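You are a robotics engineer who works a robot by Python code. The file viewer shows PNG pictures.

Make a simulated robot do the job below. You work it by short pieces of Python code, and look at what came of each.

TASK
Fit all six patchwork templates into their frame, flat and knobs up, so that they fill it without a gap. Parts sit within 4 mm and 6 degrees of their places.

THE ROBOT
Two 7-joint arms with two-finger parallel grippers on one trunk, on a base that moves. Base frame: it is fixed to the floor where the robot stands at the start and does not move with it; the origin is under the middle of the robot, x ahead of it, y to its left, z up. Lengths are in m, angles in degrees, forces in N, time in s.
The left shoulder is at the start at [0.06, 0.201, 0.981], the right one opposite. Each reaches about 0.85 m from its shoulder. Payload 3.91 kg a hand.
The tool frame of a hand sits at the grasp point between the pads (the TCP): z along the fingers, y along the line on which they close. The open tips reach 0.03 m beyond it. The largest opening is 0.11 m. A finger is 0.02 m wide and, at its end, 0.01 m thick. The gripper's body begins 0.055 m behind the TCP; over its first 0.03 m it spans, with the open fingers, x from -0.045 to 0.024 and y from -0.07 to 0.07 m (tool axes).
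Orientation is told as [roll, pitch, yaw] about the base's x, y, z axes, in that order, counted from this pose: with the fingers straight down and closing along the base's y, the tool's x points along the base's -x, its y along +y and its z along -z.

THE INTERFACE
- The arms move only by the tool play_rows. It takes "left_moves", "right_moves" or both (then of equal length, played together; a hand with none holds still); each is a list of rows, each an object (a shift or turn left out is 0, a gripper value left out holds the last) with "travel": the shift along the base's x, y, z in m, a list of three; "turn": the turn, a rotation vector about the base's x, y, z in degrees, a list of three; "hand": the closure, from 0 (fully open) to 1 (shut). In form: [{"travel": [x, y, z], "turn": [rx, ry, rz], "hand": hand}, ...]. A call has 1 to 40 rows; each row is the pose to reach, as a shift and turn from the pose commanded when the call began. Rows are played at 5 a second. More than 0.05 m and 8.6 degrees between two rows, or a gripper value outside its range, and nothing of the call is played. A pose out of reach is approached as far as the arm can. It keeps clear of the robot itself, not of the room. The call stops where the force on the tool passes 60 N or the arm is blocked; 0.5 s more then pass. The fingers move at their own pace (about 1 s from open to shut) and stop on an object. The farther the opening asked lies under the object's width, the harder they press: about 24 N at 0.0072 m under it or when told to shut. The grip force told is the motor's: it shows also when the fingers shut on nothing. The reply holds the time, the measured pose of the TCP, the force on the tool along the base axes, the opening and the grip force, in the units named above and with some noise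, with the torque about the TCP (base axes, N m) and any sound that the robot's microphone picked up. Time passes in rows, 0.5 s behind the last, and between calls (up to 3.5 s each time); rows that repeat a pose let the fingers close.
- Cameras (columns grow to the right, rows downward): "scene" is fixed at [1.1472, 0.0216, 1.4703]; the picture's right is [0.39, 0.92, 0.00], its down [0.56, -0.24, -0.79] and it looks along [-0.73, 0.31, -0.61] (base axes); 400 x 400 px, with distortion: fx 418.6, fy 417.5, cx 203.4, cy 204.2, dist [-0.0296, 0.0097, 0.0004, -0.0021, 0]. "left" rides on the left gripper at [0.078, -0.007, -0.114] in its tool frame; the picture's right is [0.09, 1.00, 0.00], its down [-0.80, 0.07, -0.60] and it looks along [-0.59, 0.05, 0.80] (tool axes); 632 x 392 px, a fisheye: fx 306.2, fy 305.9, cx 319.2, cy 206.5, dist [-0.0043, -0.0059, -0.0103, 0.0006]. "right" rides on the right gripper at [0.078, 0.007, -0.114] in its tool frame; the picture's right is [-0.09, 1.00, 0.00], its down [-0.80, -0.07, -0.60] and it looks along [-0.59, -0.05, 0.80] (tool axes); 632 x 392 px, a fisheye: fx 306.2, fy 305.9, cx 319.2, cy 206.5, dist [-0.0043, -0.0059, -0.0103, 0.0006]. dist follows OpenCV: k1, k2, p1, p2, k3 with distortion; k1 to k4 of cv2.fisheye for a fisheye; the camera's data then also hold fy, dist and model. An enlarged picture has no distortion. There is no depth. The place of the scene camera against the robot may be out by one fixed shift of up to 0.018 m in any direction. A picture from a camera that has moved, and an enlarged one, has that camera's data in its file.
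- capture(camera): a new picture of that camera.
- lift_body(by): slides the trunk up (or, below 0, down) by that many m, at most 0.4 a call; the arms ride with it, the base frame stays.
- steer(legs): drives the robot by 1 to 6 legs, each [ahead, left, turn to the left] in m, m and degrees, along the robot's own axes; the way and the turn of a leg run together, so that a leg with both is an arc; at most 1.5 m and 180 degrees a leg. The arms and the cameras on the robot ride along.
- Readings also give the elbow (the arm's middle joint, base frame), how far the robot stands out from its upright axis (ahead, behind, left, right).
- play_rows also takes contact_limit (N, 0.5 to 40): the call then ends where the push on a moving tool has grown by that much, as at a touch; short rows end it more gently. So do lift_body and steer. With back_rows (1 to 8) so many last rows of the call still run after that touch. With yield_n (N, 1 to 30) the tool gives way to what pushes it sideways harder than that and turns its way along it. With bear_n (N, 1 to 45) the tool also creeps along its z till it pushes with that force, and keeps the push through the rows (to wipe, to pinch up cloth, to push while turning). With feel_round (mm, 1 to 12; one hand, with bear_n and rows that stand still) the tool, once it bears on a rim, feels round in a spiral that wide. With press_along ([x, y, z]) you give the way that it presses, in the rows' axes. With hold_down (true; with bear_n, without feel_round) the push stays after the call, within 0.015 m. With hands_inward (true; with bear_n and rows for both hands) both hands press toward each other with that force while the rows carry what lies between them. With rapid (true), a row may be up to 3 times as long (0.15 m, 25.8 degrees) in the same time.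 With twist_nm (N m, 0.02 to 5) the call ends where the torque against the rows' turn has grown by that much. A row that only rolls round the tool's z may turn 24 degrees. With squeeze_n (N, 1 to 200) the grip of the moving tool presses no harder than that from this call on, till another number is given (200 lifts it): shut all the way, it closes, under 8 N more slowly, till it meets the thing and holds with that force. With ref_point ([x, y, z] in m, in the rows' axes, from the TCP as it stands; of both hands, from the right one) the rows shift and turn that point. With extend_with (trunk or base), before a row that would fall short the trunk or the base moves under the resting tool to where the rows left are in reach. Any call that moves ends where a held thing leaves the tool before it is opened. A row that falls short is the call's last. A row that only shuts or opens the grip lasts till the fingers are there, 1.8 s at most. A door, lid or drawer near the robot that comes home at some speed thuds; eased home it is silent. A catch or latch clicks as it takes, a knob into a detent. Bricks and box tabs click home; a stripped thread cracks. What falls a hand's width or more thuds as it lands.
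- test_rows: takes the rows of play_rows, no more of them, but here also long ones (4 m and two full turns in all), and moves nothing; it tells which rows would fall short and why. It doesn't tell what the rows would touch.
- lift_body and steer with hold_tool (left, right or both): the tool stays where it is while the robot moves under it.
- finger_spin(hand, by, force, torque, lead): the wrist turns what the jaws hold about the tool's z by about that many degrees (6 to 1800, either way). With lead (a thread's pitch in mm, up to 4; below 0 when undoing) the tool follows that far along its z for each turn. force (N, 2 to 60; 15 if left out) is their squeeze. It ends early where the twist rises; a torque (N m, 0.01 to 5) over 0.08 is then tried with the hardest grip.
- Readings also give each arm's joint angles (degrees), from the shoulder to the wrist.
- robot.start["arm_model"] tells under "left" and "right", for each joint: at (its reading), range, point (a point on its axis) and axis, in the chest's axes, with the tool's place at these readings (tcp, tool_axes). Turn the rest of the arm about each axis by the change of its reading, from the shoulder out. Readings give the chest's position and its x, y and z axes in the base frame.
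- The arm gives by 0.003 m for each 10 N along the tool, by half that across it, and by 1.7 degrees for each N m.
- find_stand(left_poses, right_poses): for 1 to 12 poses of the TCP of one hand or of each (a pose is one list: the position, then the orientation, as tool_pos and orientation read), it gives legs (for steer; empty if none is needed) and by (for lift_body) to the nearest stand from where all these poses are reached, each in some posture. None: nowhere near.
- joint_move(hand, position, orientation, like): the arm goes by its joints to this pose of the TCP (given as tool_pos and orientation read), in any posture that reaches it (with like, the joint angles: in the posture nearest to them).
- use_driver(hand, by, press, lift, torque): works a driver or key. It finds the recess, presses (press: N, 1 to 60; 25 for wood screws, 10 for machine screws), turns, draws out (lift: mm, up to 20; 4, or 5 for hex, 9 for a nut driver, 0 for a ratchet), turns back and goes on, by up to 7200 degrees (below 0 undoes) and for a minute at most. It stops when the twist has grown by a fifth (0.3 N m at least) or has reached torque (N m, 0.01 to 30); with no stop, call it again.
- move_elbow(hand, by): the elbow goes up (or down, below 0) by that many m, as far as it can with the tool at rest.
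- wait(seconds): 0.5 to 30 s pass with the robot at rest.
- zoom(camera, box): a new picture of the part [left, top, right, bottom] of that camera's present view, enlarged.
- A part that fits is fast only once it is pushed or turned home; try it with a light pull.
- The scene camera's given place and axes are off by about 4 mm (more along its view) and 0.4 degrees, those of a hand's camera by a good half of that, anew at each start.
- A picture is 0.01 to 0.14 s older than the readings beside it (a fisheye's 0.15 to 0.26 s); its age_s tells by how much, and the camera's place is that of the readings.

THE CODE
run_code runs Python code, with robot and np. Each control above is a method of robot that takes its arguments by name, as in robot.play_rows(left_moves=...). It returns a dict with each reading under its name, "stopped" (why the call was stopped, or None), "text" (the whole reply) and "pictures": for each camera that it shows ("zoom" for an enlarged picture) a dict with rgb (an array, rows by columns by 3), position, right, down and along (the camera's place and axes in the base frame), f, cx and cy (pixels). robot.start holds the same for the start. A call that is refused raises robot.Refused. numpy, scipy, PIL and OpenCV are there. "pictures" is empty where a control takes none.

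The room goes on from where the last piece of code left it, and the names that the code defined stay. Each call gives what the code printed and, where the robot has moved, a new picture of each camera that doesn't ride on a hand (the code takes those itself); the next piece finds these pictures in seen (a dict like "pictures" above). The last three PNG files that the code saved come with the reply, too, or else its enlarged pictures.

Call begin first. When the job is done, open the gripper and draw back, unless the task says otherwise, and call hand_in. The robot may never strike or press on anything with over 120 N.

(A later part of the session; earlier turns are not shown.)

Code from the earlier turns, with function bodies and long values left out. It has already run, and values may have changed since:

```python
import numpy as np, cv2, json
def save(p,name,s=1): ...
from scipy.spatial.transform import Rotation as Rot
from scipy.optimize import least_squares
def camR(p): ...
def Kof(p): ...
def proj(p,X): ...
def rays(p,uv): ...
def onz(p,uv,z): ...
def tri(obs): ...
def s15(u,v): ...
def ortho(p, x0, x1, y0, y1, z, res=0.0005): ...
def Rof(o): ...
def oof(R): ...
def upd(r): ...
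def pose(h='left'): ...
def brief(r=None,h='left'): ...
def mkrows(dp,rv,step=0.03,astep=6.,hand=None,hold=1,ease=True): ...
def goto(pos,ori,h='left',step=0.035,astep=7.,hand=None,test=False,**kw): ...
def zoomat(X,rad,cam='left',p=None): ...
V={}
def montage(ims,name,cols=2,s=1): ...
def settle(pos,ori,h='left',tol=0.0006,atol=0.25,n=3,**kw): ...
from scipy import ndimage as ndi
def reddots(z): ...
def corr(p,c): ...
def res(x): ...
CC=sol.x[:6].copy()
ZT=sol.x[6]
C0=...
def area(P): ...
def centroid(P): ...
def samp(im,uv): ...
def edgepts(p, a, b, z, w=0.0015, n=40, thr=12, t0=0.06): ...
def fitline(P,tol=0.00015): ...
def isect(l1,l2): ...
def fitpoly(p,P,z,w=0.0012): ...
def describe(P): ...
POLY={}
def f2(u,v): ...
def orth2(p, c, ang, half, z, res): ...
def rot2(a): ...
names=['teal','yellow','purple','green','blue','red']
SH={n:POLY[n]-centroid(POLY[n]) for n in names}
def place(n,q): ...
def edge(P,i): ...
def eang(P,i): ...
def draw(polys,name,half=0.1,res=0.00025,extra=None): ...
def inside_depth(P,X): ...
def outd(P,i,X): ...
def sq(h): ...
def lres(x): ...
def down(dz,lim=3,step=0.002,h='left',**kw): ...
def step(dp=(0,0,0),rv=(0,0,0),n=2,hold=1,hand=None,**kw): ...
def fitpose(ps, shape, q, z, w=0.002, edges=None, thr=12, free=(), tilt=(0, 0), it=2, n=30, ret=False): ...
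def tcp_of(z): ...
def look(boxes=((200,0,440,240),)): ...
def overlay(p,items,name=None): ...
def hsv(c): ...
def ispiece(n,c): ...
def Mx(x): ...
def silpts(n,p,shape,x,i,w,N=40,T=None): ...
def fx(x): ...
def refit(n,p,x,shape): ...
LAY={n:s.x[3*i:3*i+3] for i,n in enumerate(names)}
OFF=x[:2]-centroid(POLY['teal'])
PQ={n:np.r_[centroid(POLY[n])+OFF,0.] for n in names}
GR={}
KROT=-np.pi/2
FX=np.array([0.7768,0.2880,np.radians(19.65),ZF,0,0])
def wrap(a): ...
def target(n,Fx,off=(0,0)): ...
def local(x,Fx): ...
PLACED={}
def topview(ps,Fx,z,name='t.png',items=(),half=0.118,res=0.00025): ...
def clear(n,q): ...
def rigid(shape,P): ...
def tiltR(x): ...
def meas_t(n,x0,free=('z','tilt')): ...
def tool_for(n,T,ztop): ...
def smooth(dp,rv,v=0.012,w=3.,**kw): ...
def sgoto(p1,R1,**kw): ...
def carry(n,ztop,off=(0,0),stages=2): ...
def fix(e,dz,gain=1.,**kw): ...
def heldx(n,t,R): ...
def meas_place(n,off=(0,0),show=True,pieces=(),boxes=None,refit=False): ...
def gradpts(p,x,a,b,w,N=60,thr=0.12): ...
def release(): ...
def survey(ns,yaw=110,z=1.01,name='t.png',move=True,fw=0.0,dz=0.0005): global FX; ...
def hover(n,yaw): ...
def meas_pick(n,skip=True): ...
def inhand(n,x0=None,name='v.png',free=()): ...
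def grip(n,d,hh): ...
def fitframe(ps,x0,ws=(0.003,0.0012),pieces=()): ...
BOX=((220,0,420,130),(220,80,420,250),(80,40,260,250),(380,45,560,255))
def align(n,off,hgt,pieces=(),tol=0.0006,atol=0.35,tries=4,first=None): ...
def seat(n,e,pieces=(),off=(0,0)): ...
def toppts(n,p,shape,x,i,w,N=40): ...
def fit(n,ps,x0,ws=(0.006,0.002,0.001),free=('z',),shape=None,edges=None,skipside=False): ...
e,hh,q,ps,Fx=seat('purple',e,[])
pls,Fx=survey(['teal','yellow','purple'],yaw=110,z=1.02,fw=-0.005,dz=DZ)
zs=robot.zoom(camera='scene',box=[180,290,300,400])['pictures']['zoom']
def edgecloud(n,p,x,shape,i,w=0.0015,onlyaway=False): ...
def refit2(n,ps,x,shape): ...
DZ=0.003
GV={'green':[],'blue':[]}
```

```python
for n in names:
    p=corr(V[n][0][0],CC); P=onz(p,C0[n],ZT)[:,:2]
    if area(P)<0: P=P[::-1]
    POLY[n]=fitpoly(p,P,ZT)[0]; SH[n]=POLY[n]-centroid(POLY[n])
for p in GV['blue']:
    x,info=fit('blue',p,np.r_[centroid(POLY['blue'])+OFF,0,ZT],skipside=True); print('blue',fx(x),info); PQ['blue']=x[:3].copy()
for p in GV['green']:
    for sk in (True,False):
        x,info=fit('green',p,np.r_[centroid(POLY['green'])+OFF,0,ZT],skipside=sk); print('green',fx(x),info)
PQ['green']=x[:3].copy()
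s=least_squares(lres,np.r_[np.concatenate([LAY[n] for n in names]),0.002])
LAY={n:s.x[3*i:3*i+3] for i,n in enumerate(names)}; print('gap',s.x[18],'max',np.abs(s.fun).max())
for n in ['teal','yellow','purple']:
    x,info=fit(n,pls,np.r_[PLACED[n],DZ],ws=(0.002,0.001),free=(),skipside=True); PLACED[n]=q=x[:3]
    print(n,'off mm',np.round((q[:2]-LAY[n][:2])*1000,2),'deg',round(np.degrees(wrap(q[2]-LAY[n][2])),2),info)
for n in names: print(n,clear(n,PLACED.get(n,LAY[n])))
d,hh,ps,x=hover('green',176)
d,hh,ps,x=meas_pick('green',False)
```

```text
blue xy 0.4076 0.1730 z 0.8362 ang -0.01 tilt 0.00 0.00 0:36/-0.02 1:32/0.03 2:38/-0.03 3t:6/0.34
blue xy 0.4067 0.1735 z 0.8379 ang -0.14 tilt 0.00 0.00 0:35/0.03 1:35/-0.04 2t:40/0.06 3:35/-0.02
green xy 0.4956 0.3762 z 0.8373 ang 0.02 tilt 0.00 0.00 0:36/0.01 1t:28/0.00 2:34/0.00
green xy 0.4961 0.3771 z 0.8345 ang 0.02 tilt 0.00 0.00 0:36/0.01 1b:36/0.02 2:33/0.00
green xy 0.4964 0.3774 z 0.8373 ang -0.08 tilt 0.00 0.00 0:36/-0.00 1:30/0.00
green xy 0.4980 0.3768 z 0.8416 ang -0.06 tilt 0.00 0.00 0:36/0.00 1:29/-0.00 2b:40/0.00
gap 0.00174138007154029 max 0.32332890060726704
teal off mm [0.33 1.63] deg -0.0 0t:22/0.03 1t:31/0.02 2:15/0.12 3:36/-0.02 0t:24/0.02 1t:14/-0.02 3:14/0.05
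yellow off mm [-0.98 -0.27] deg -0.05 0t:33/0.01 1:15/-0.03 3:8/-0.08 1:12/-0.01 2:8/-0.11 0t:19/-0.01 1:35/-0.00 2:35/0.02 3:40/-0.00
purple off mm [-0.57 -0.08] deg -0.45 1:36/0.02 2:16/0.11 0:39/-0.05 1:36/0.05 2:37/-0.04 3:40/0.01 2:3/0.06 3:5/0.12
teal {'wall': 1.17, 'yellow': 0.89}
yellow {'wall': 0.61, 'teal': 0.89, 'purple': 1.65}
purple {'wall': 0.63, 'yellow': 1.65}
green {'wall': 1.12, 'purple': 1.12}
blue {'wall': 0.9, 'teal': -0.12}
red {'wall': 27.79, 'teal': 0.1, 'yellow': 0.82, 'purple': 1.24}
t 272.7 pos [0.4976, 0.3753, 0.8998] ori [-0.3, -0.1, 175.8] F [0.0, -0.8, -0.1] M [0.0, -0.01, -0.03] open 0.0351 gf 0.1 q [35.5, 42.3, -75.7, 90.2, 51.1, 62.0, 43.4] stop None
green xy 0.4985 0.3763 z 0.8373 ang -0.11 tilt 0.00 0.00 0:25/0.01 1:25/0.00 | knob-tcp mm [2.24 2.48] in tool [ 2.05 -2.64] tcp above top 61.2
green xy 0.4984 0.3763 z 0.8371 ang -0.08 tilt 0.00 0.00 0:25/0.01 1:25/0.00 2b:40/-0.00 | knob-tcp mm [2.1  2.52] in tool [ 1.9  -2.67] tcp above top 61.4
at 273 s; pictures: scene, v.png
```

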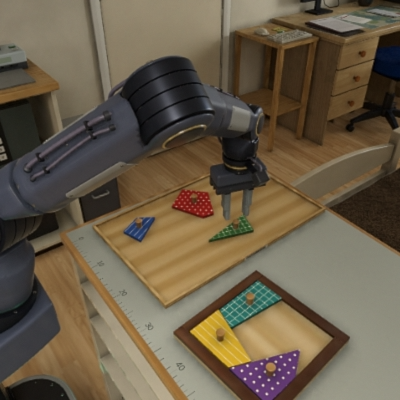

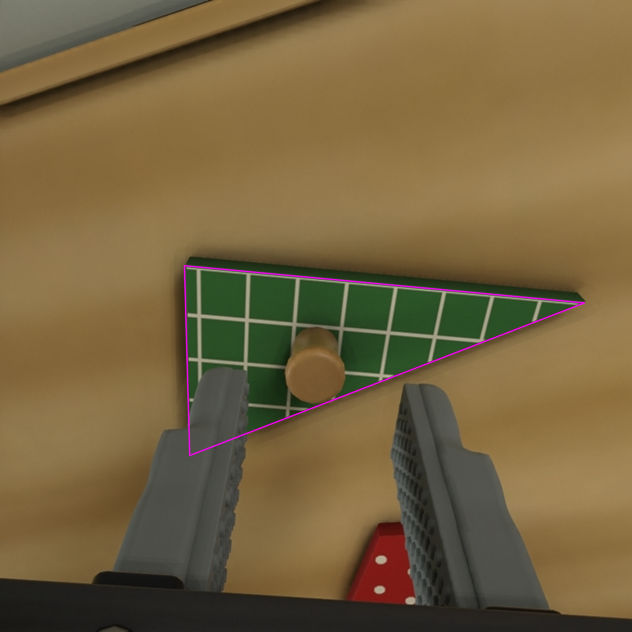

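```python
KO={'green':np.array([0.0003,-0.0007])}
SK={'green':False}
def meas_pick(n,skip=None,z0=None):
    ps,(t,R)=look(((200,30,440,250),))
    x,info=fit(n,ps,np.r_[PQ[n],z0 or ZP[0]],skipside=SK.get(n,True) if skip is None else skip,ws=WS[0])
    PQ[n]=x[:3].copy()
    tip=t+R[:,2]*0.018
    d=x[:2]+rot2(x[2])@KO.get(n,np.zeros(2))-tip[:2]
    print(n,fx(x),info,'| knob-tcp mm',np.round(d*1000,2),'in tool',np.round(R.T@np.r_[d,0]*1000,2)[:2],'tcp above top',round((t[2]-x[3])*1000,1))
    overlay(ps[0],[(SH[n],x)],'v.png')
    return d,t[2]-x[3],ps,x
ZP=[ZT]; WS=[(0.005,0.002,0.001)]
d,hh,ps,x=meas_pick('green')
if grip('green',d,hh):
    r=smooth([0,0,0.04],[0,0,0],v=0.008); brief(); x,ps,(t,R)=inhand('green')
    x2,info=fit('green',ps,x,ws=(0.002,0.001),skipside=False); print(fx(x2),info,np.round(R.T@(x2[[0,1,3]]-t)*1000,2))
```

```text
green xy 0.4983 0.3763 z 0.8371 ang -0.08 tilt 0.00 0.00 0:24/0.01 1:25/-0.00 2b:40/0.00 | knob-tcp mm [2.39 1.82] in tool [ 2.24 -2.  ] tcp above top 61.4
green xy 0.4985 0.3769 z 0.8399 ang 0.01 tilt 0.00 0.00 0:19/0.02 1:20/0.00 2b:40/-0.00 | knob-tcp mm [-0.14 -0.71] in tool [-0.09  0.72] tcp above top 41.4
t 275.9 pos [0.4998, 0.3751, 0.8737] ori [-0.3, -0.1, 175.8] F [0.0, 0.1, -0.5] M [0.01, 0.03, -0.02] open 0.0351 gf 0.1 q [37.2, 45.5, -73.7, 90.6, 54.6, 59.9, 41.8] stop None
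green xy 0.5002 0.3784 z 0.8377 ang -0.08 tilt 0.00 0.00 0:18/-0.00 1:20/0.01 2b:40/0.00 | knob-tcp mm [0.1 1.1] in tool [ 0.02 -1.1 ] tcp above top 35.0
green xy 0.4986 0.3770 z 0.8395 ang 0.07 tilt 0.00 0.00 0:16/0.01 1:20/0.00 2b:40/-0.00 | knob-tcp mm [0.06 1.04] in tool [-0.01 -1.05] tcp above top 33.0
t 278.9 pos [0.4997, 0.3757, 0.8729] ori [-0.3, -0.1, 175.8] F [-0.1, -0.7, 0.2] M [0.0, 0.02, -0.03] open 0.0142 gf 24.5 q [37.4, 45.7, -73.4, 90.6, 54.8, 59.7, 41.8] stop None
held green xy 0.5000 0.3751 z 0.8397 ang 0.02 tilt 0.00 0.00 0:36/0.01 1:15/0.00 rel [ 0.14 -0.79 31.01] dang -0.05
t 280.9 pos [0.5001, 0.3752, 0.9107] ori [-0.2, -0.1, 175.8] F [1.0, 0.0, 0.1] M [0.01, 0.02, -0.01] open 0.0142 gf 24.3 q [34.2, 41.8, -77.3, 89.7, 50.3, 63.5, 44.2] stop None
held green xy 0.4987 0.3762 z 0.8803 ang -0.25 tilt 0.10 -0.00 0:36/0.00 1:15/0.00 rel [ 0.32 -0.67 31.01] dang -0.11
xy 0.4979 0.3765 z 0.8794 ang -0.19 tilt 0.10 -0.00 0:36/-0.00 1:15/0.01 2b:40/0.00 [-0.48 -0.85 31.93]
at 281 s; pictures: scene, v0.png, v.png
```

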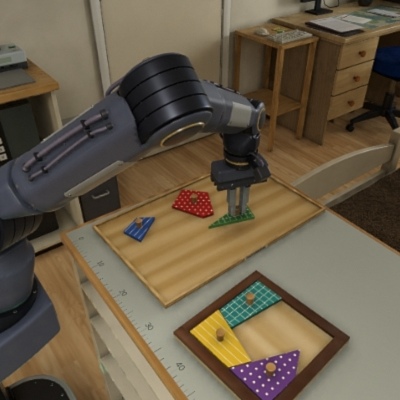

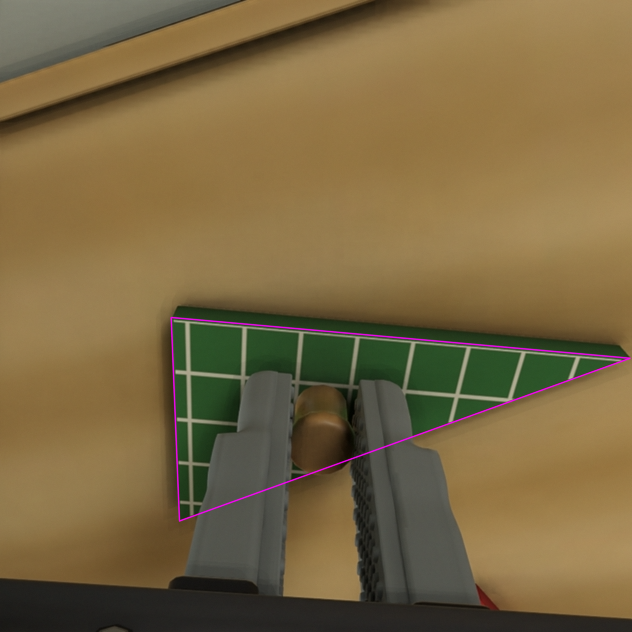

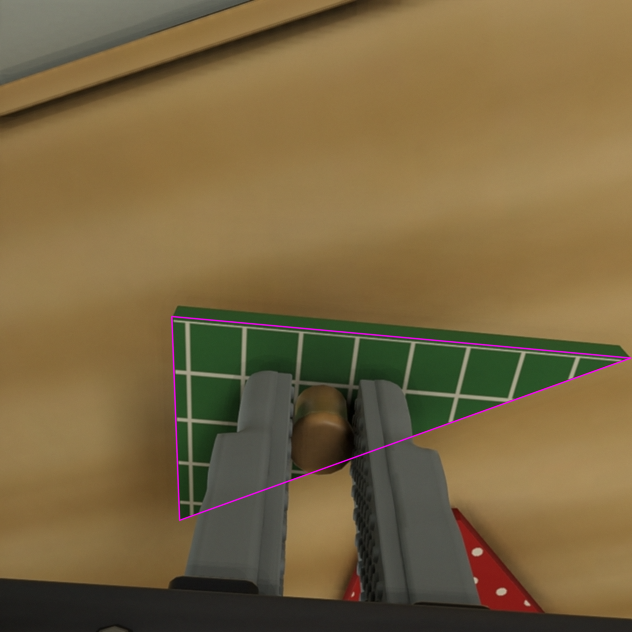

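```python
x2[3]-=0.0004; x2,info=fit('green',ps,x2,ws=(0.001,),free=(),skipside=False); GR['green']=(R.T@(x2[[0,1,3]]-t),R.T@Mx(x2)); print(GR['green'][0],info)
off=(0,0); FX[3]=0.8385
if carry('green',0.880,off,stages=3):
    r=smooth([0,0,-0.022],[0,0,0],v=0.006); brief()
    res_=align('green',off,0.013,['purple'],tol=0.0005,atol=0.25)
    if res_: e,hh,q,ps,Fx=res_
```

```text
[-0.0007 -0.0009  0.0323] 0:36/0.02 1:15/0.10 2b:40/0.03
tool target [0.8252 0.3612 0.9123] [  -0.2177   -0.0852 -160.1544]
t 283.9 pos [0.6081, 0.3698, 0.9116] ori [0.1, -0.2, -175.9] F [-0.1, -0.4, -0.2] M [-0.04, 0.02, -0.01] open 0.0142 gf 24.1 q [18.3, 46.4, -81.7, 90.7, 50.9, 63.9, 65.4] stop None
held green xy 0.6063 0.3707 z 0.8799 ang 8.13 tilt -0.32 0.20 0:24/-0.01 1:15/0.01 rel [-0.74 -0.93 32.33] dang -0.02
t 287.3 pos [0.7172, 0.3672, 0.9117] ori [-0.6, -0.1, -168.6] F [0.6, -0.2, 0.2] M [0.0, 0.01, -0.04] open 0.0142 gf 24.6 q [7.8, 53.1, -83.1, 85.6, 52.7, 66.6, 87.0] stop None
held green xy 0.7151 0.3669 z 0.8803 ang 15.45 tilt 0.24 0.09 1:13/0.01 rel [-0.77 -0.83 32.33] dang 0.01
t 290.4 pos [0.8243, 0.3588, 0.9119] ori [0.1, -0.2, -160.2] F [-0.5, 0.1, -0.5] M [0.0, 0.0, 0.03] open 0.0142 gf 24.1 q [3.2, 61.0, -83.7, 74.2, 55.6, 72.9, 109.9] stop None
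t 291.9 pos [0.8252, 0.3592, 0.8904] ori [0.1, -0.2, -160.2] F [0.3, 0.9, 0.1] M [0.0, 0.01, -0.03] open 0.0142 gf 23.9 q [4.5, 62.6, -81.8, 74.6, 56.8, 70.6, 109.4] stop None
 held xy 0.8240 0.3604 z 0.8571 ang 23.95 tilt -0.27 -0.06 slip [-0.15  0.1  -0.1 ] 0:13/-0.01 1:5/-0.01 0:36/-0.02 1:10/0.04 0:36/0.02 1:8/-0.04
 frame xy 0.7774 0.2865 z 0.8375 ang 19.67 tilt 0.00 0.00 o2:11/-0.00 i1:15/-0.07 o2:35/0.01 i1:18/0.09 pu2:8/-0.11 o2:28/-0.01 o0:14/0.05 i1:13/0.24 pu2:16/-0.11 pu3:11/-1.85
 => err mm [1.03 0.5 ] deg 0.01 top over frame top 19.6 clear {'wall': 1.24, 'purple': 0.06}
t 293.2 pos [0.8254, 0.3603, 0.8848] ori [0.1, -0.2, -160.2] F [0.2, -0.8, 0.5] M [0.02, -0.01, 0.03] open 0.0142 gf 23.7 q [4.9, 63.1, -81.3, 74.5, 57.1, 70.0, 109.3] stop None
 held xy 0.8241 0.3607 z 0.8518 ang 23.89 tilt -0.18 0.03 slip [-0.16  0.09 -0.08] 0:13/-0.01 1:4/-0.01 0:37/-0.01 1:10/0.03 0:36/0.02 1:7/-0.06
 frame xy 0.7767 0.2866 z 0.8385 ang 19.67 tilt 0.00 0.00 o2:10/0.01 i1:18/-0.11 o2:32/0.00 i1:17/0.20 pu2:10/-0.11 o2:31/0.00 o0:13/0.04 i1:7/0.37 pu2:15/-0.07 pu3:11/-1.90
 => err mm [0.16 0.31] deg 0.08 top over frame top 13.3 clear {'wall': 1.31, 'purple': 0.74}
at 293 s; pictures: scene, v.png, t.png
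```

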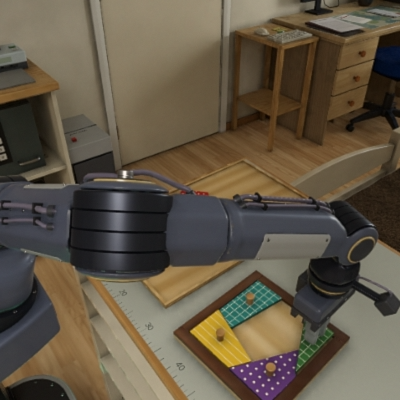

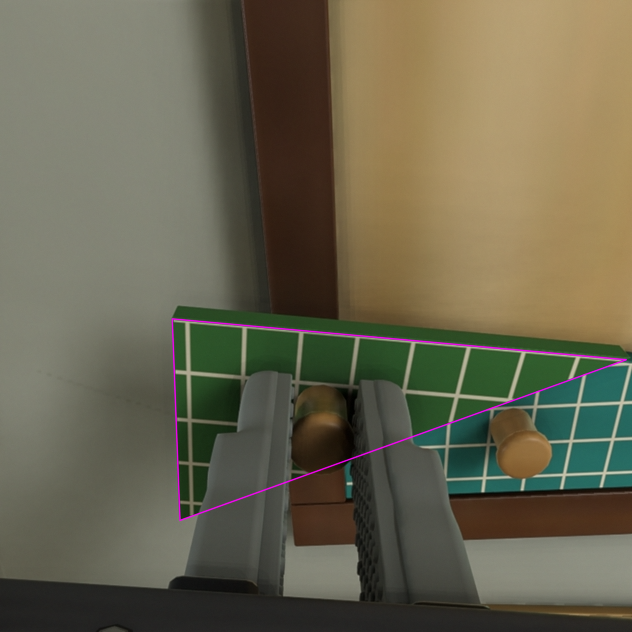

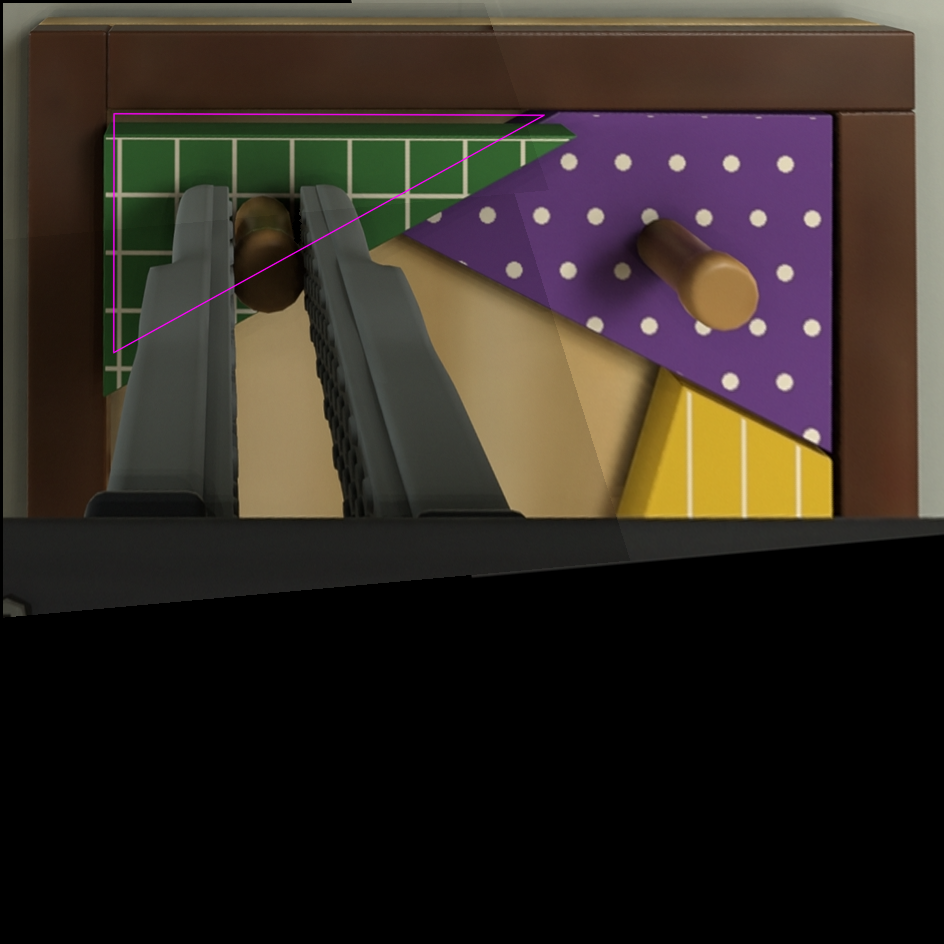

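```python
r=step(np.r_[e[:2],-0.002],n=2,contact_limit=2.5)
e,hh,q,ps,Fx=meas_place('green',off,pieces=[])
if min(clear('green',q).values())>0.4:
    r=down(hh-0.005,2.5,0.001); brief(); print(r['left_elbow'])
    e,hh,q,ps,Fx=meas_place('green',off,pieces=[])
```

```text
held xy 0.8229 0.3617 z 0.8509 ang 23.96 tilt -0.31 -0.04 slip [-0.16  0.1  -0.09] 0:13/-0.01 1:4/-0.03 0:37/-0.02 1:9/0.05 0:36/0.02 1:7/-0.03
 frame xy 0.7761 0.2868 z 0.8400 ang 19.65 tilt 0.00 0.00 o2:8/0.04 i1:25/-0.05 o2:30/-0.01 i1:24/-0.02 o2:30/-0.00 o0:11/-0.00 i1:9/0.37
 => err mm [ 0.86 -0.44] deg -0.01 top over frame top 10.9 clear {'wall': 0.41, 'purple': 0.89}
t 296.4 pos [0.8253, 0.3606, 0.8794] ori [0.1, -0.2, -160.2] F [-0.4, 0.9, 0.0] M [0.01, 0.02, 0.0] open 0.0141 gf 23.9 q [5.3, 63.5, -80.8, 74.3, 57.3, 69.5, 109.3] stop stopped in row 6 (left hand): the force on the tool changed by as much as was asked; the commanded pose now lies on the row's line, as far along as the tool got
[0.8276, 0.0716, 1.1932]
 held xy 0.8245 0.3615 z 0.8463 ang 23.92 tilt -0.37 -0.09 slip [-0.62 -2.69 -0.18] 0:13/0.01 2t:6/0.04 0:35/0.00 2t:6/0.01 2t:7/0.05
 frame xy 0.7776 0.2866 z 0.8391 ang 19.56 tilt 0.00 0.00 o2:9/0.10 i1:25/-0.06 o2:31/-0.05 i1:25/-0.06 o2:26/-0.01 o0:12/0.00 i1:19/0.32
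 => err mm [ 0.97 -0.62] deg -0.06 top over frame top 7.2 clear {'wall': 0.19, 'purple': 0.96}
at 296 s; pictures: scene, t.png
```

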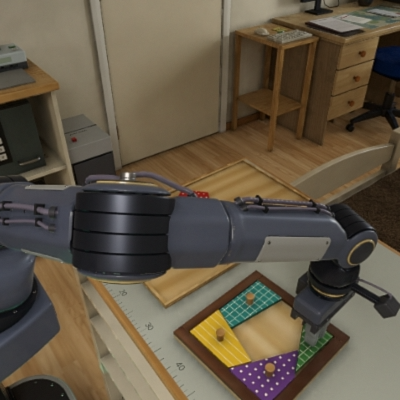

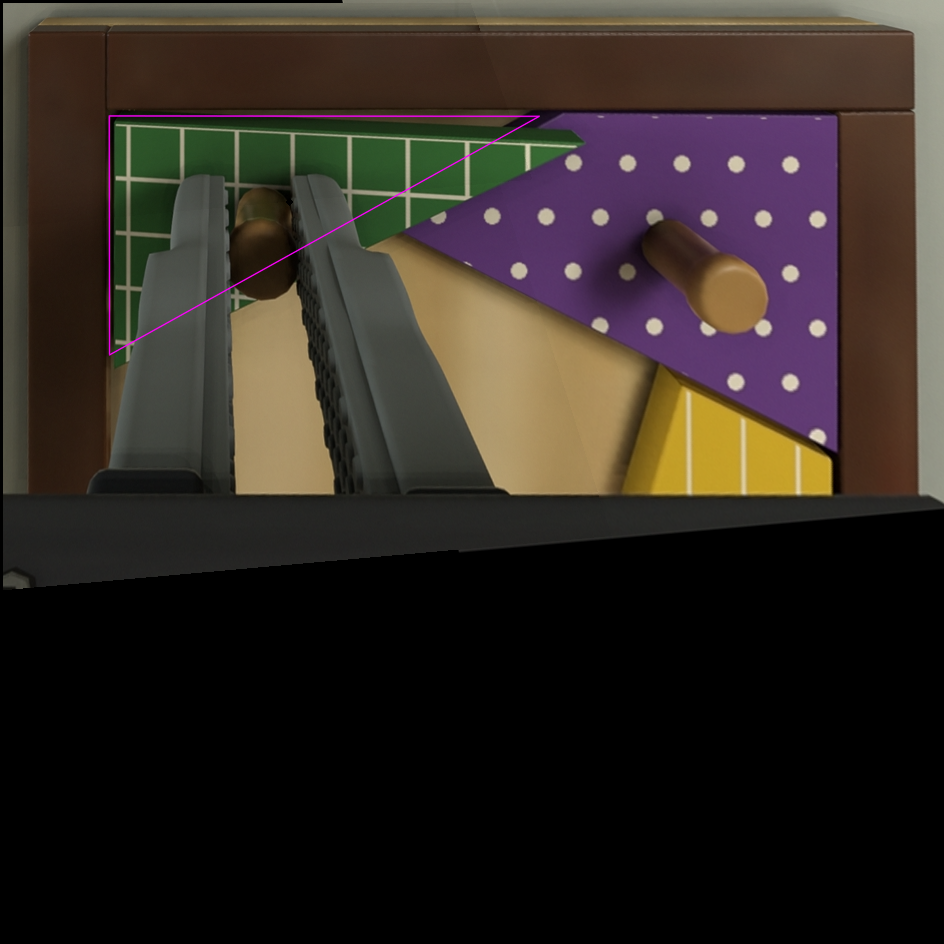

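```python
r=smooth([0,0,0.016],[0,0,0],v=0.005); brief()
ps,(t,R)=look(((220,60,440,250),))
x0=heldx('green',t,R)
x,info=fit('green',ps,x0,ws=(0.005,0.002,0.001),free=('z','tilt'),skipside=False); print(fx(x0)); print(fx(x),info,np.round(R.T@(x[[0,1,3]]-t)*1000,2))
overlay(ps[0],[(SH['green'],x0)],'v.png')
zs,_=zoomat(t-[0,0,0.04],0.08,'scene'); save(zs,'s.png',2)
```

```text
t 297.7 pos [0.8251, 0.3618, 0.896] ori [0.1, -0.2, -160.1] F [0.3, 0.0, -0.1] M [0.03, -0.01, 0.01] open 0.0141 gf 24.4 q [4.4, 62.1, -81.7, 74.0, 56.1, 70.9, 110.0] stop None
xy 0.8243 0.3617 z 0.8629 ang 23.88 tilt -0.17 0.07
xy 0.8252 0.3601 z 0.8644 ang 23.54 tilt -4.66 -2.10 0:37/0.00 1:14/0.00 2b:39/-0.00 [-0.4   0.99 30.8 ]
at 298 s; pictures: scene, v.png, s.png
```

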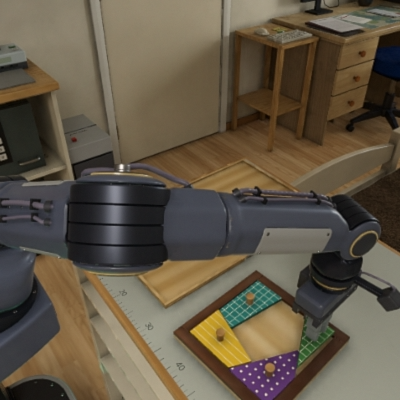

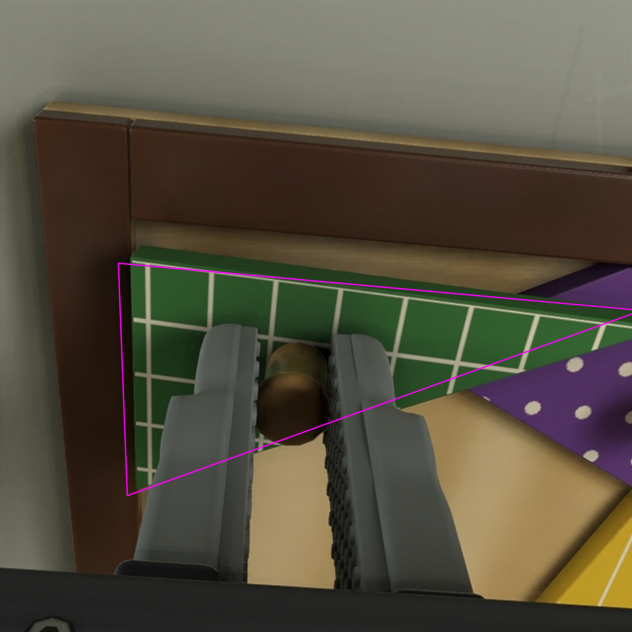

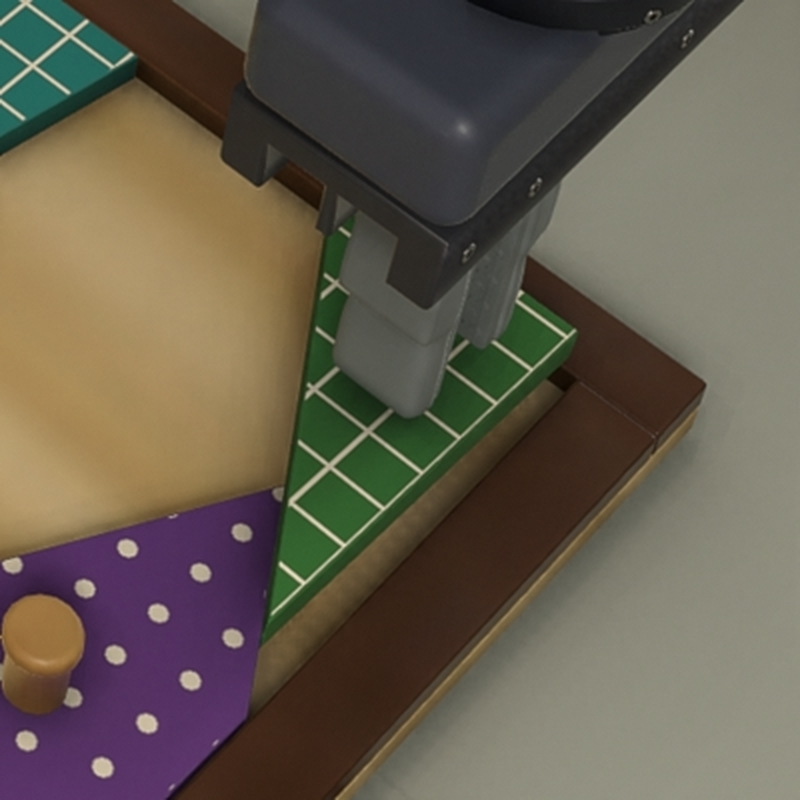

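```python
GR['green']=(R.T@(x[[0,1,3]]-t),R.T@Mx(x))
r=smooth([0,0,0.02],[0,0,0],v=0.007)
T=np.array([0.545,0.245,np.radians(-15)])
pt,Rt=tool_for('green',T,0.882); print(pt,oof(Rt))
p0,Ra=pose(); rv=Rot.from_matrix(Rt@Ra.T).as_rotvec()
for f in (0.5,1.0):
    r=sgoto(p0+(pt-p0)*f,Rot.from_rotvec(rv*f).as_matrix()@Ra); brief()
    if r['stopped']: break
if not r['stopped']:
    r=smooth([0,0,-0.036],[0,0,0],v=0.007); brief()
    r=down(0.012,2.5,0.001); brief()
    if r['stopped'] and r['left_tool_pos'][2]<0.875:
        release(); r=step([0,0,0.03],n=3); r=upd(robot.move_elbow(hand='left',by=0.15)); brief(); print(r['left_elbow'])
        PQ['green']=T.copy(); d,hh,ps,x=meas_pick('green')
```

```text
[0.5451 0.2431 0.9128] [ -5.1719  -0.6031 161.2749]
t 303.4 pos [0.6848, 0.3022, 0.914] ori [-2.6, 0.2, -179.2] F [-0.8, -0.3, -0.5] M [0.02, 0.05, -0.01] open 0.0141 gf 23.1 q [-2.9, 46.1, -86.3, 104.4, 50.8, 55.2, 70.0] stop None
t 307.5 pos [0.5443, 0.2426, 0.912] ori [-5.5, -0.6, 161.1] F [0.4, 0.1, 0.0] M [0.0, -0.03, 0.02] open 0.0141 gf 24.0 q [1.1, 24.6, -90.8, 123.3, 44.1, 38.1, 29.0] stop None
t 309.5 pos [0.5452, 0.2433, 0.8776] ori [-5.5, -0.6, 161.2] F [-0.4, 0.7, -0.7] M [-0.04, 0.01, 0.04] open 0.0141 gf 23.6 q [14.6, 26.0, -75.8, 124.1, 51.3, 32.2, 22.8] stop None
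t 311.8 pos [0.5446, 0.2422, 0.8711] ori [-5.4, -0.6, 161.2] F [-0.1, -0.5, 0.6] M [0.0, -0.03, 0.0] open 0.0141 gf 24.0 q [16.8, 26.4, -73.5, 124.1, 52.7, 31.4, 21.6] stop stopped in row 9 (left hand): the force on the tool changed by as much as was asked; the commanded pose now lies on the row's line, as far along as the tool got
t 313.4 pos [0.544, 0.2421, 0.8712] ori [-5.4, -0.6, 161.2] F [-0.1, -0.5, 0.3] M [0.01, 0.03, 0.01] open 0.0281 gf 0.0 q [16.9, 26.3, -73.4, 124.1, 52.7, 31.4, 21.4] stop None
t 315.8 pos [0.5438, 0.2438, 0.9007] ori [-5.4, -0.6, 161.2] F [0.5, 0.4, 0.2] M [0.0, 0.01, 0.01] open 0.0281 gf 0.0 q [6.1, 24.4, -85.0, 123.5, 45.4, 35.7, 27.9] stop None
t 317.5 pos [0.5438, 0.2433, 0.9297] ori [-5.4, -0.6, 161.1] F [-0.2, -0.2, 0.2] M [0.01, 0.02, 0.0] open 0.0281 gf 0.1 q [-6.3, 16.5, -93.6, 122.4, 28.4, 36.0, 42.8] stop None
[0.6222, 0.0396, 1.3715]
green xy 0.5430 0.2458 z 0.8421 ang -14.98 tilt 0.00 0.00 0:25/-0.00 1:23/0.03 2b:40/0.00 | knob-tcp mm [-1.04 -0.38] in tool [-0.86  0.7 ] tcp above top 89.1
at 318 s; pictures: scene, v.png
```

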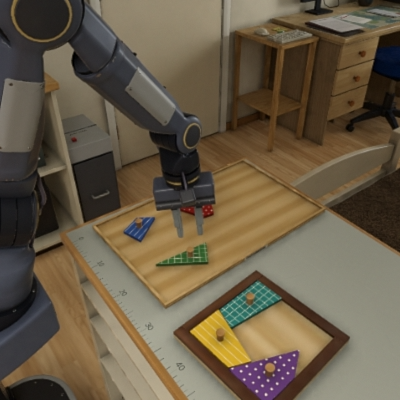

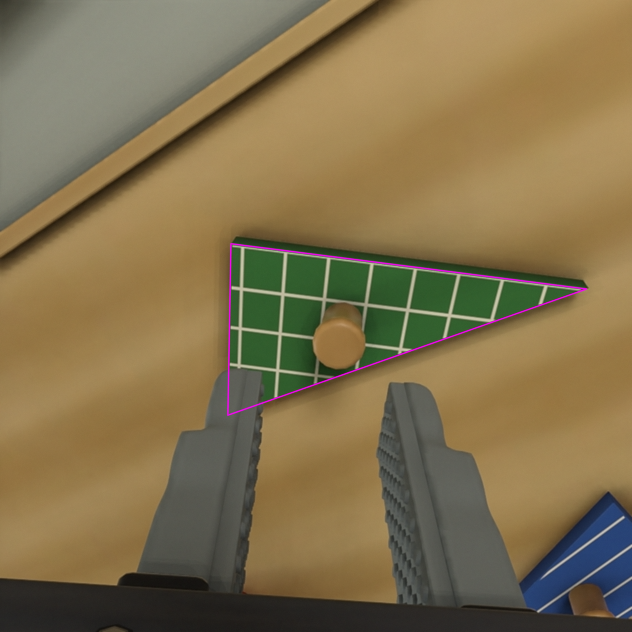

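```python
c=PQ['green']
r=goto([c[0]+0.03*np.cos(np.radians(60)),c[1]+0.03*np.sin(np.radians(60)),0.935],[0,0,60],hand=0.3); upd(robot.wait(seconds=0.5)); brief()
z,p=zoomat([c[0],c[1],0.837],0.08); pg=corr(z,CC)
xg,info=fit('green',pg,np.r_[c,ZT],free=(),skipside=True); print(fx(xg),info)
v0=np.r_[SH['green'][0],0]@Mx(xg).T+xg[[0,1,3]]
z2,_=zoomat(v0,0.025,p=p); pg2=corr(z2,CC); pg2['position']=pg['position']
a=overlay(pg2,[(SH['green'],xg)]); montage([pg2['rgb'],a],'m.png')
def pitch(n,p,x,P0=0.0134,res=0.00015):
    # scale of the print in the plane of pose x; layout axes
    P=SH[n]@rot2(LAY[n][2]).T; U,W=np.meshgrid(np.arange(P[:,0].min(),P[:,0].max(),res),np.arange(P[:,1].min(),P[:,1].max(),res))
    G=np.c_[U.ravel(),W.ravel()]; ins=(inside_depth(P,G)>0.0018).reshape(U.shape)
    uv=proj(p,np.c_[G@rot2(LAY[n][2]),np.zeros(len(G))]@Mx(x).T+x[[0,1,3]])
    im=cv2.remap(p['rgb'],uv[:,0].reshape(U.shape).astype('f4'),uv[:,1].reshape(U.shape).astype('f4'),cv2.INTER_LINEAR).astype('f4')
    pc=ispiece(n,im); H,Sa,Va=hsv(im)
    ok=ndi.binary_erosion(ndi.binary_closing(pc,iterations=16 if n in('red','purple') else 8),iterations=3)&ins
    ch=2 if n in('yellow','red') else (0 if n!='purple' else 1)
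    wv=im[...,ch]; bg=np.median(wv[pc&ins]); top=np.percentile(wv[ok],99); wm=ok&(wv>bg+0.45*(top-bg))
    out=[]
    for ax in ((0,) if n in('yellow','blue') else (0,1)):
        m=wm.copy()
        if n in('red','purple'):
            lab,k=ndi.label(m); sz=ndi.sum(m,lab,range(1,k+1)); cm=np.array(ndi.center_of_mass(m,lab,range(1,k+1)))[sz>0.8*np.median(sz[sz>100])]
            X=np.c_[U[0,0]+cm[:,1]*res,W[0,0]+cm[:,0]*res]
        else:
            m=ndi.binary_opening(m,np.ones((17,1)) if ax==0 else np.ones((1,17))); X=np.c_[U[m],W[m]]
        u=X[:,ax]; v=X[:,1-ax]; ps_=np.linspace(0.0125,0.0145,81); A=[np.exp(2j*np.pi*u/q).mean() for q in ps_]; j=np.argmax(np.abs(A))
        ph=np.angle(A[j])/2/np.pi*ps_[j]; k=np.round((u-ph)/ps_[j]); keep=np.ones(len(u),bool)
        for it in range(3):
            co=np.linalg.lstsq(np.c_[np.ones(len(u)),k,v][keep],u[keep],rcond=None)[0]; keep=np.abs(np.c_[np.ones(len(u)),k,v]@co-u)<0.0009
        out.append((round(co[1]*1000,3),round(co[0]*1000,2),round(np.degrees(co[2]),2)))
    return [tuple(float(v) for v in o) for o in out]
for n in names:
    print(n,pitch(n,corr(V[n][0][0],CC),np.r_[centroid(POLY[n]),0,ZT,0,0]))
for n in PLACED:
    print('in frame',n,[pitch(n,p,np.r_[PLACED[n],0.002,0,0]) for p in [pls[{'teal':2,'yellow':3,'purple':1}[n]]]])
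```

```text
t 321.8 pos [0.5589, 0.2723, 0.9349] ori [0.2, 0.0, 60.3] F [-0.1, 0.1, -0.7] M [-0.02, -0.02, -0.01] open 0.0769 gf 0.1 q [18.1, 10.3, -60.7, 112.8, 6.5, 42.4, -34.9] stop None
xy 0.5410 0.2466 z 0.8370 ang -15.04 tilt 0.00 0.00 0:36/0.05 1t:27/0.12 2:33/0.07
teal [(13.39, -6.61, -0.02), (13.345, 6.47, 0.06)]
yellow [(13.377, -6.53, -0.04)]
purple [(0.0, 3.37, 0.0), (13.387, 6.56, -0.12)]
green [(13.334, -5.56, -0.01), (13.351, -6.18, -0.08)]
blue [(13.398, -6.5, 0.05)]
red [(11.68, 2.43, 1.79), (13.33, -6.61, -0.13)]
in frame teal [[(13.424, 6.2, 0.02), (13.386, 6.15, 0.04)]]
in frame yellow [[(13.425, 6.7, -0.04)]]
in frame purple [[(13.407, 3.03, 0.17), (13.398, -6.62, -0.19)]]
at 322 s; pictures: scene, m.png
```

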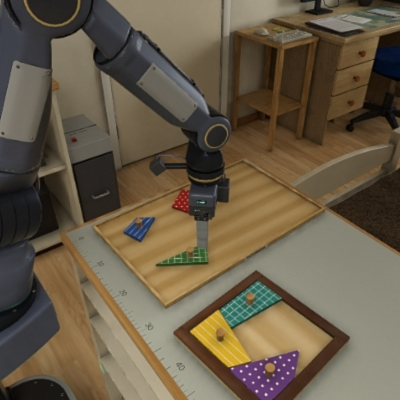

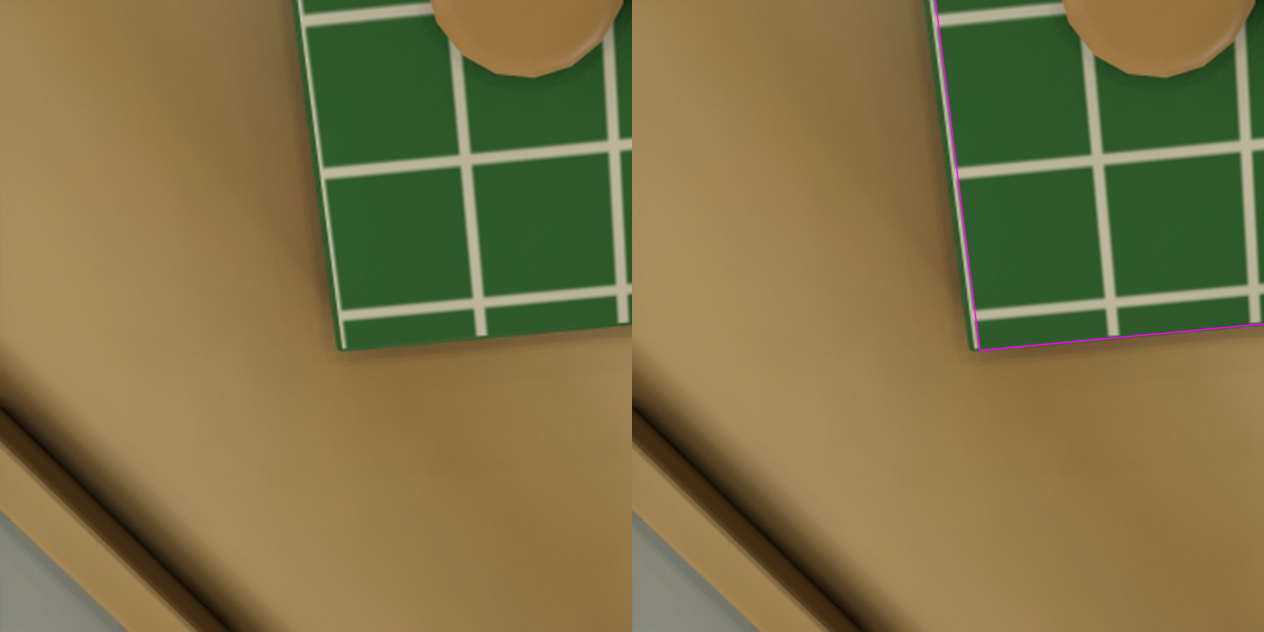

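```python
a,b=edge(SH['green'],2); dd=(b-a)/np.linalg.norm(b-a); nr=np.array([dd[1],-dd[0]]); ss=np.arange(-0.0008,0.0018,0.0001)
prof=np.mean([samp(pg2['rgb'].astype('f4'),proj(pg2,np.c_[b-dd*t+ss[:,None]*nr,0*ss]@Mx(xg).T+xg[[0,1,3]])) for t in np.linspace(0.005,0.013,9)],0)
print([(round(s_*1000,1),tuple(int(v) for v in c_)) for s_,c_ in zip(ss,prof)])
def shift_edge(P,i,dl):
    L=[]
    for k in range(len(P)):
        a,b=edge(P,k); d=(b-a)/np.linalg.norm(b-a); L.append((a+(np.array([d[1],-d[0]])*dl if k==i else 0),d))
    return np.array([isect(L[k-1],L[k]) for k in range(len(P))])
G0=SH['green'].copy()
G=shift_edge(G0,2,0.0009)*13.38/13.343; cg=centroid(G); SH['green']=G-cg; print(cg,describe(SH['green'])); KO['green']=np.array([0.00042,-0.0011])-cg; print(KO)
SH['red']=SH['red']*13.38/13.335
s=least_squares(lres,np.r_[np.concatenate([LAY[n] for n in names]),0.002])
LAY={n:s.x[3*i:3*i+3] for i,n in enumerate(names)}; print('gap',s.x[18],'max',np.abs(s.fun).max())
DZ=0.0026
pls,Fx=survey(['teal','yellow','purple'],yaw=110,z=1.02,fw=-0.005,dz=DZ)
for n in ['green','blue','red']: print(n,clear(n,LAY[n]))
```

```text
[(np.float64(-0.8), (46, 91, 43)), (np.float64(-0.7), (46, 91, 43)), (np.float64(-0.6), (46, 91, 43)), (np.float64(-0.5), (46, 91, 43)), (np.float64(-0.4), (46, 91, 43)), (np.float64(-0.3), (46, 91, 42)), (np.float64(-0.2), (46, 90, 42)), (np.float64(-0.1), (53, 93, 47)), (np.float64(0.0), (75, 107, 64)), (np.float64(0.1), (111, 132, 94)), (np.float64(0.2), (151, 159, 127)), (np.float64(0.3), (177, 178, 149)), (np.float64(0.4), (167, 171, 142)), (np.float64(0.5), (119, 133, 100)), (np.float64(0.6), (68, 96, 57)), (np.float64(0.7), (47, 86, 41)), (np.float64(0.8), (48, 87, 41)), (np.float64(0.9), (56, 85, 42)), (np.float64(1.0), (71, 82, 44)), (np.float64(1.1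), (87, 80, 45)), (np.float64(1.2), (97, 79, 46)), (np.float64(1.3), (101, 79, 47)), (np.float64(1.4), (103, 80, 47)), (np.float64(1.5), (104, 81, 47)), (np.float64(1.6), (104, 81, 47)), (np.float64(1.7), (104, 81, 48))]
[ 0.0006 -0.0006] (array([ 60.8, 125.1, 109.4]), array([89.9, 61. , 29.1]))
{'green': array([-0.0001, -0.0005])}
gap 0.0014466347090426835 max 0.3099582278528576
frame xy 0.7759 0.2878 z 0.8378 ang 19.68 tilt 0.33 0.29 1:31/0.03 2:28/0.00 1:38/0.00 2:30/-0.06 3:28/0.07 0:34/-0.03 3:35/-0.03
teal off mm [0.06 1.51] deg 0.07 0t:19/0.09 1t:29/0.04 2:35/0.23 3:35/0.03 0t:22/0.16 1t:12/0.07 3:12/-0.05
yellow off mm [-0.98 -0.46] deg 0.01 0t:33/-0.01 1:14/0.02 3:7/-0.04 1:10/0.05 2:7/0.02 0t:19/0.03 1:36/0.01 2:35/0.02 3:40/0.03
purple off mm [ 0.82 -0.04] deg -0.49 1:35/0.07 2t:15/0.21 0:39/0.03 1:37/0.07 2t:35/0.11 3:40/0.13 2t:4/0.12 3:5/0.29
teal {'wall': 0.97, 'yellow': 1.05}
yellow {'wall': 0.46, 'teal': 1.05, 'purple': 2.23}
purple {'wall': -0.18, 'yellow': 2.23}
green {'wall': 0.89, 'purple': 1.35}
blue {'wall': 1.03, 'teal': -0.21}
red {'wall': 27.93, 'teal': -0.15, 'yellow': 0.49, 'purple': 1.76}
at 326 s; pictures: scene, t.png
```

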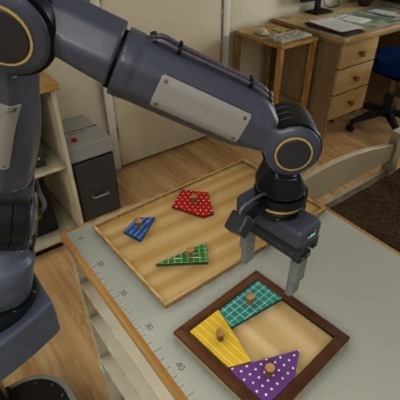

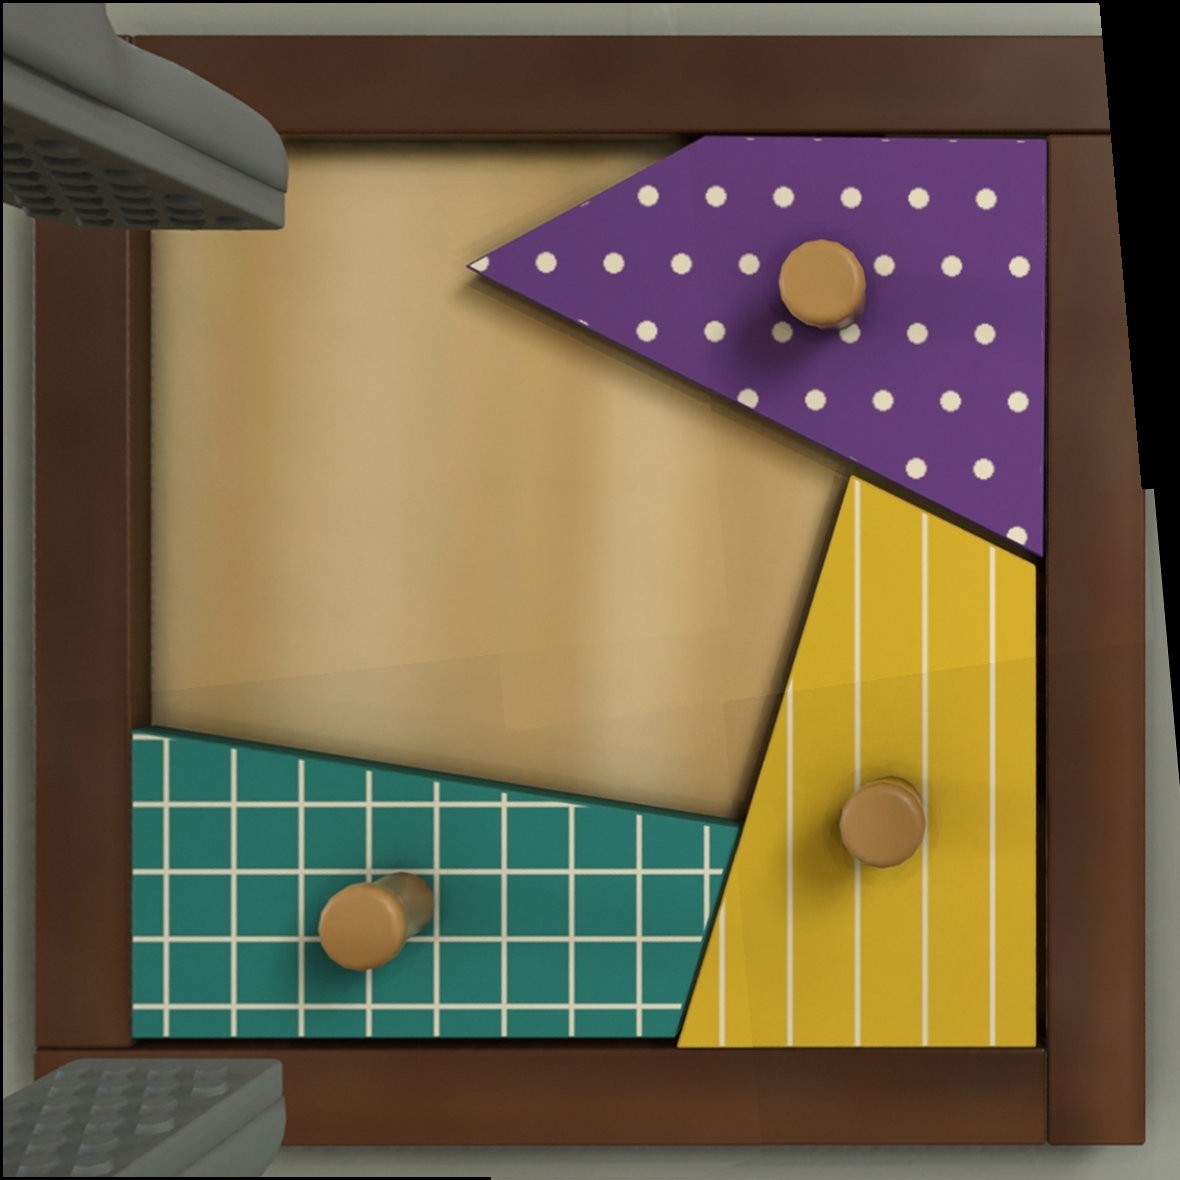

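```python
FX[:2]=[0.7765,0.2875]
def w_of(l,Fx=None):
    Fx=FX if Fx is None else Fx; return Fx[:2]+rot2(Fx[2]+KROT)@np.asarray(l)
def tip_local(pieces=(),ns=()):
    ps,(t,R)=look(BOX); Fx,finfo=fitframe(ps,FX,pieces=pieces); tip=t+R[:,2]*0.03
    l=rot2(-(Fx[2]+KROT))@(tip[:2]-Fx[:2]); print('frame',fx(Fx),finfo,'| tip local',np.round(l*1000,1),'tip over frame top',round((tip[2]-Fx[3])*1000,1))
    topview(ps,Fx,Fx[3]+0.002); return l,ps,Fx
def nudge(n,i,lp,dirl,amount,yaw):
    # lp: a point near edge i of piece n; fingertips stand 4 mm off it, then push along dirl
    P=place(n,PLACED[n]); a,b=edge(P,i); dd=(b-a)/np.linalg.norm(b-a); nr=np.array([dd[1],-dd[0]])
    start=a+dd*((np.asarray(lp)-a)@dd)+nr*0.015
    p=pose()[0]
    if p[2]<0.9: step([0,0,0.91-p[2]],n=4)
    r=goto(np.r_[w_of(start),0.91],[0,0,yaw],hand=1.0); r=goto(np.r_[w_of(start),0.876],[0,0,yaw],step=0.008); brief()
    l,ps,Fx=tip_local()
    if np.linalg.norm(l-start)>0.004: print('off'); return
    r=step(np.r_[rot2(FX[2]+KROT)@(start-l),-0.006],n=3,contact_limit=2.5)
    r=down(0.014,2.5,0.001); brief()
    if r['left_tool_pos'][2]>0.865: print('high'); return
    r=step([0,0,0.0018],n=2); l,ps,Fx=tip_local()
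    gap=(l-a)@nr-0.010; dirl=np.asarray(dirl)/np.linalg.norm(dirl); dist=gap/(-dirl@nr)+amount; print('gap',gap,'dist',dist)
    w=rot2(FX[2]+KROT)@dirl; k=int(np.ceil(dist/0.0008))
    r=upd(robot.play_rows(left_moves=[{'travel':[*(w*dist*(j+1)/k).tolist(),0.]} for j in range(k)]+[{'travel':[*(w*dist).tolist(),0.]}],contact_limit=2.5)); brief()
    l,ps,Fx=tip_local(); print('gap now',(l-a)@nr-0.010)
    return w
w=nudge('teal',1,(-0.0365,-0.037),(-0.05,-1),0.003,10.6)
```

```text
t 331.4 pos [0.7443, 0.3135, 0.8765] ori [0.1, 0.1, 10.3] F [0.4, 0.0, 0.3] M [0.04, 0.0, -0.02] open 0.0 gf 18.7 q [22.4, 31.2, -35.3, 95.4, 7.4, 42.4, -59.8] stop None
frame xy 0.7781 0.2857 z 0.8372 ang 19.93 tilt 0.00 0.00 o3:28/-0.14 i3:9/-0.36 o0:9/0.10 o3:31/-0.06 i3:28/-0.68 o2:27/0.02 i3:4/-0.48 | tip local [-37.5 -21.1] tip over frame top 9.5
t 335.6 pos [0.7464, 0.3128, 0.8602] ori [0.1, 0.1, 10.3] F [-0.1, -1.3, 0.1] M [0.02, -0.03, 0.01] open 0.0 gf 18.9 q [23.4, 33.0, -34.2, 96.0, 8.3, 39.9, -60.1] stop stopped in row 13 (left hand): the force on the tool changed by as much as was asked; the commanded pose now lies on the row's line, as far along as the tool got
frame xy 0.7799 0.2815 z 0.8524 ang 19.77 tilt 0.00 0.00 o3:21/-0.05 i3:27/0.00 o3:20/0.05 i3:9/-0.04 o2:26/0.02 i3:7/0.06 | tip local [-39.6 -21.4] tip over frame top -20.3
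gap 0.0041424947401505815 dist 0.0071674132650632345
t 338.4 pos [0.7393, 0.3105, 0.8612] ori [0.1, 0.0, 10.3] F [-0.2, -1.0, 0.4] M [0.02, 0.03, -0.01] open 0.0 gf 18.5 q [23.8, 32.1, -34.3, 97.1, 8.0, 39.6, -60.7] stop None
frame xy 0.7767 0.2866 z 0.8394 ang 19.67 tilt 0.00 0.00 o3:26/-0.06 i3:23/-0.12 o0:14/0.06 o3:33/-0.14 i3:26/-0.51 o2:19/0.04 i3:7/0.41 | tip local [-34.5 -27.4] tip over frame top -7.4
gap now -0.0010429238343064827
at 338 s; pictures: scene, t.png
```

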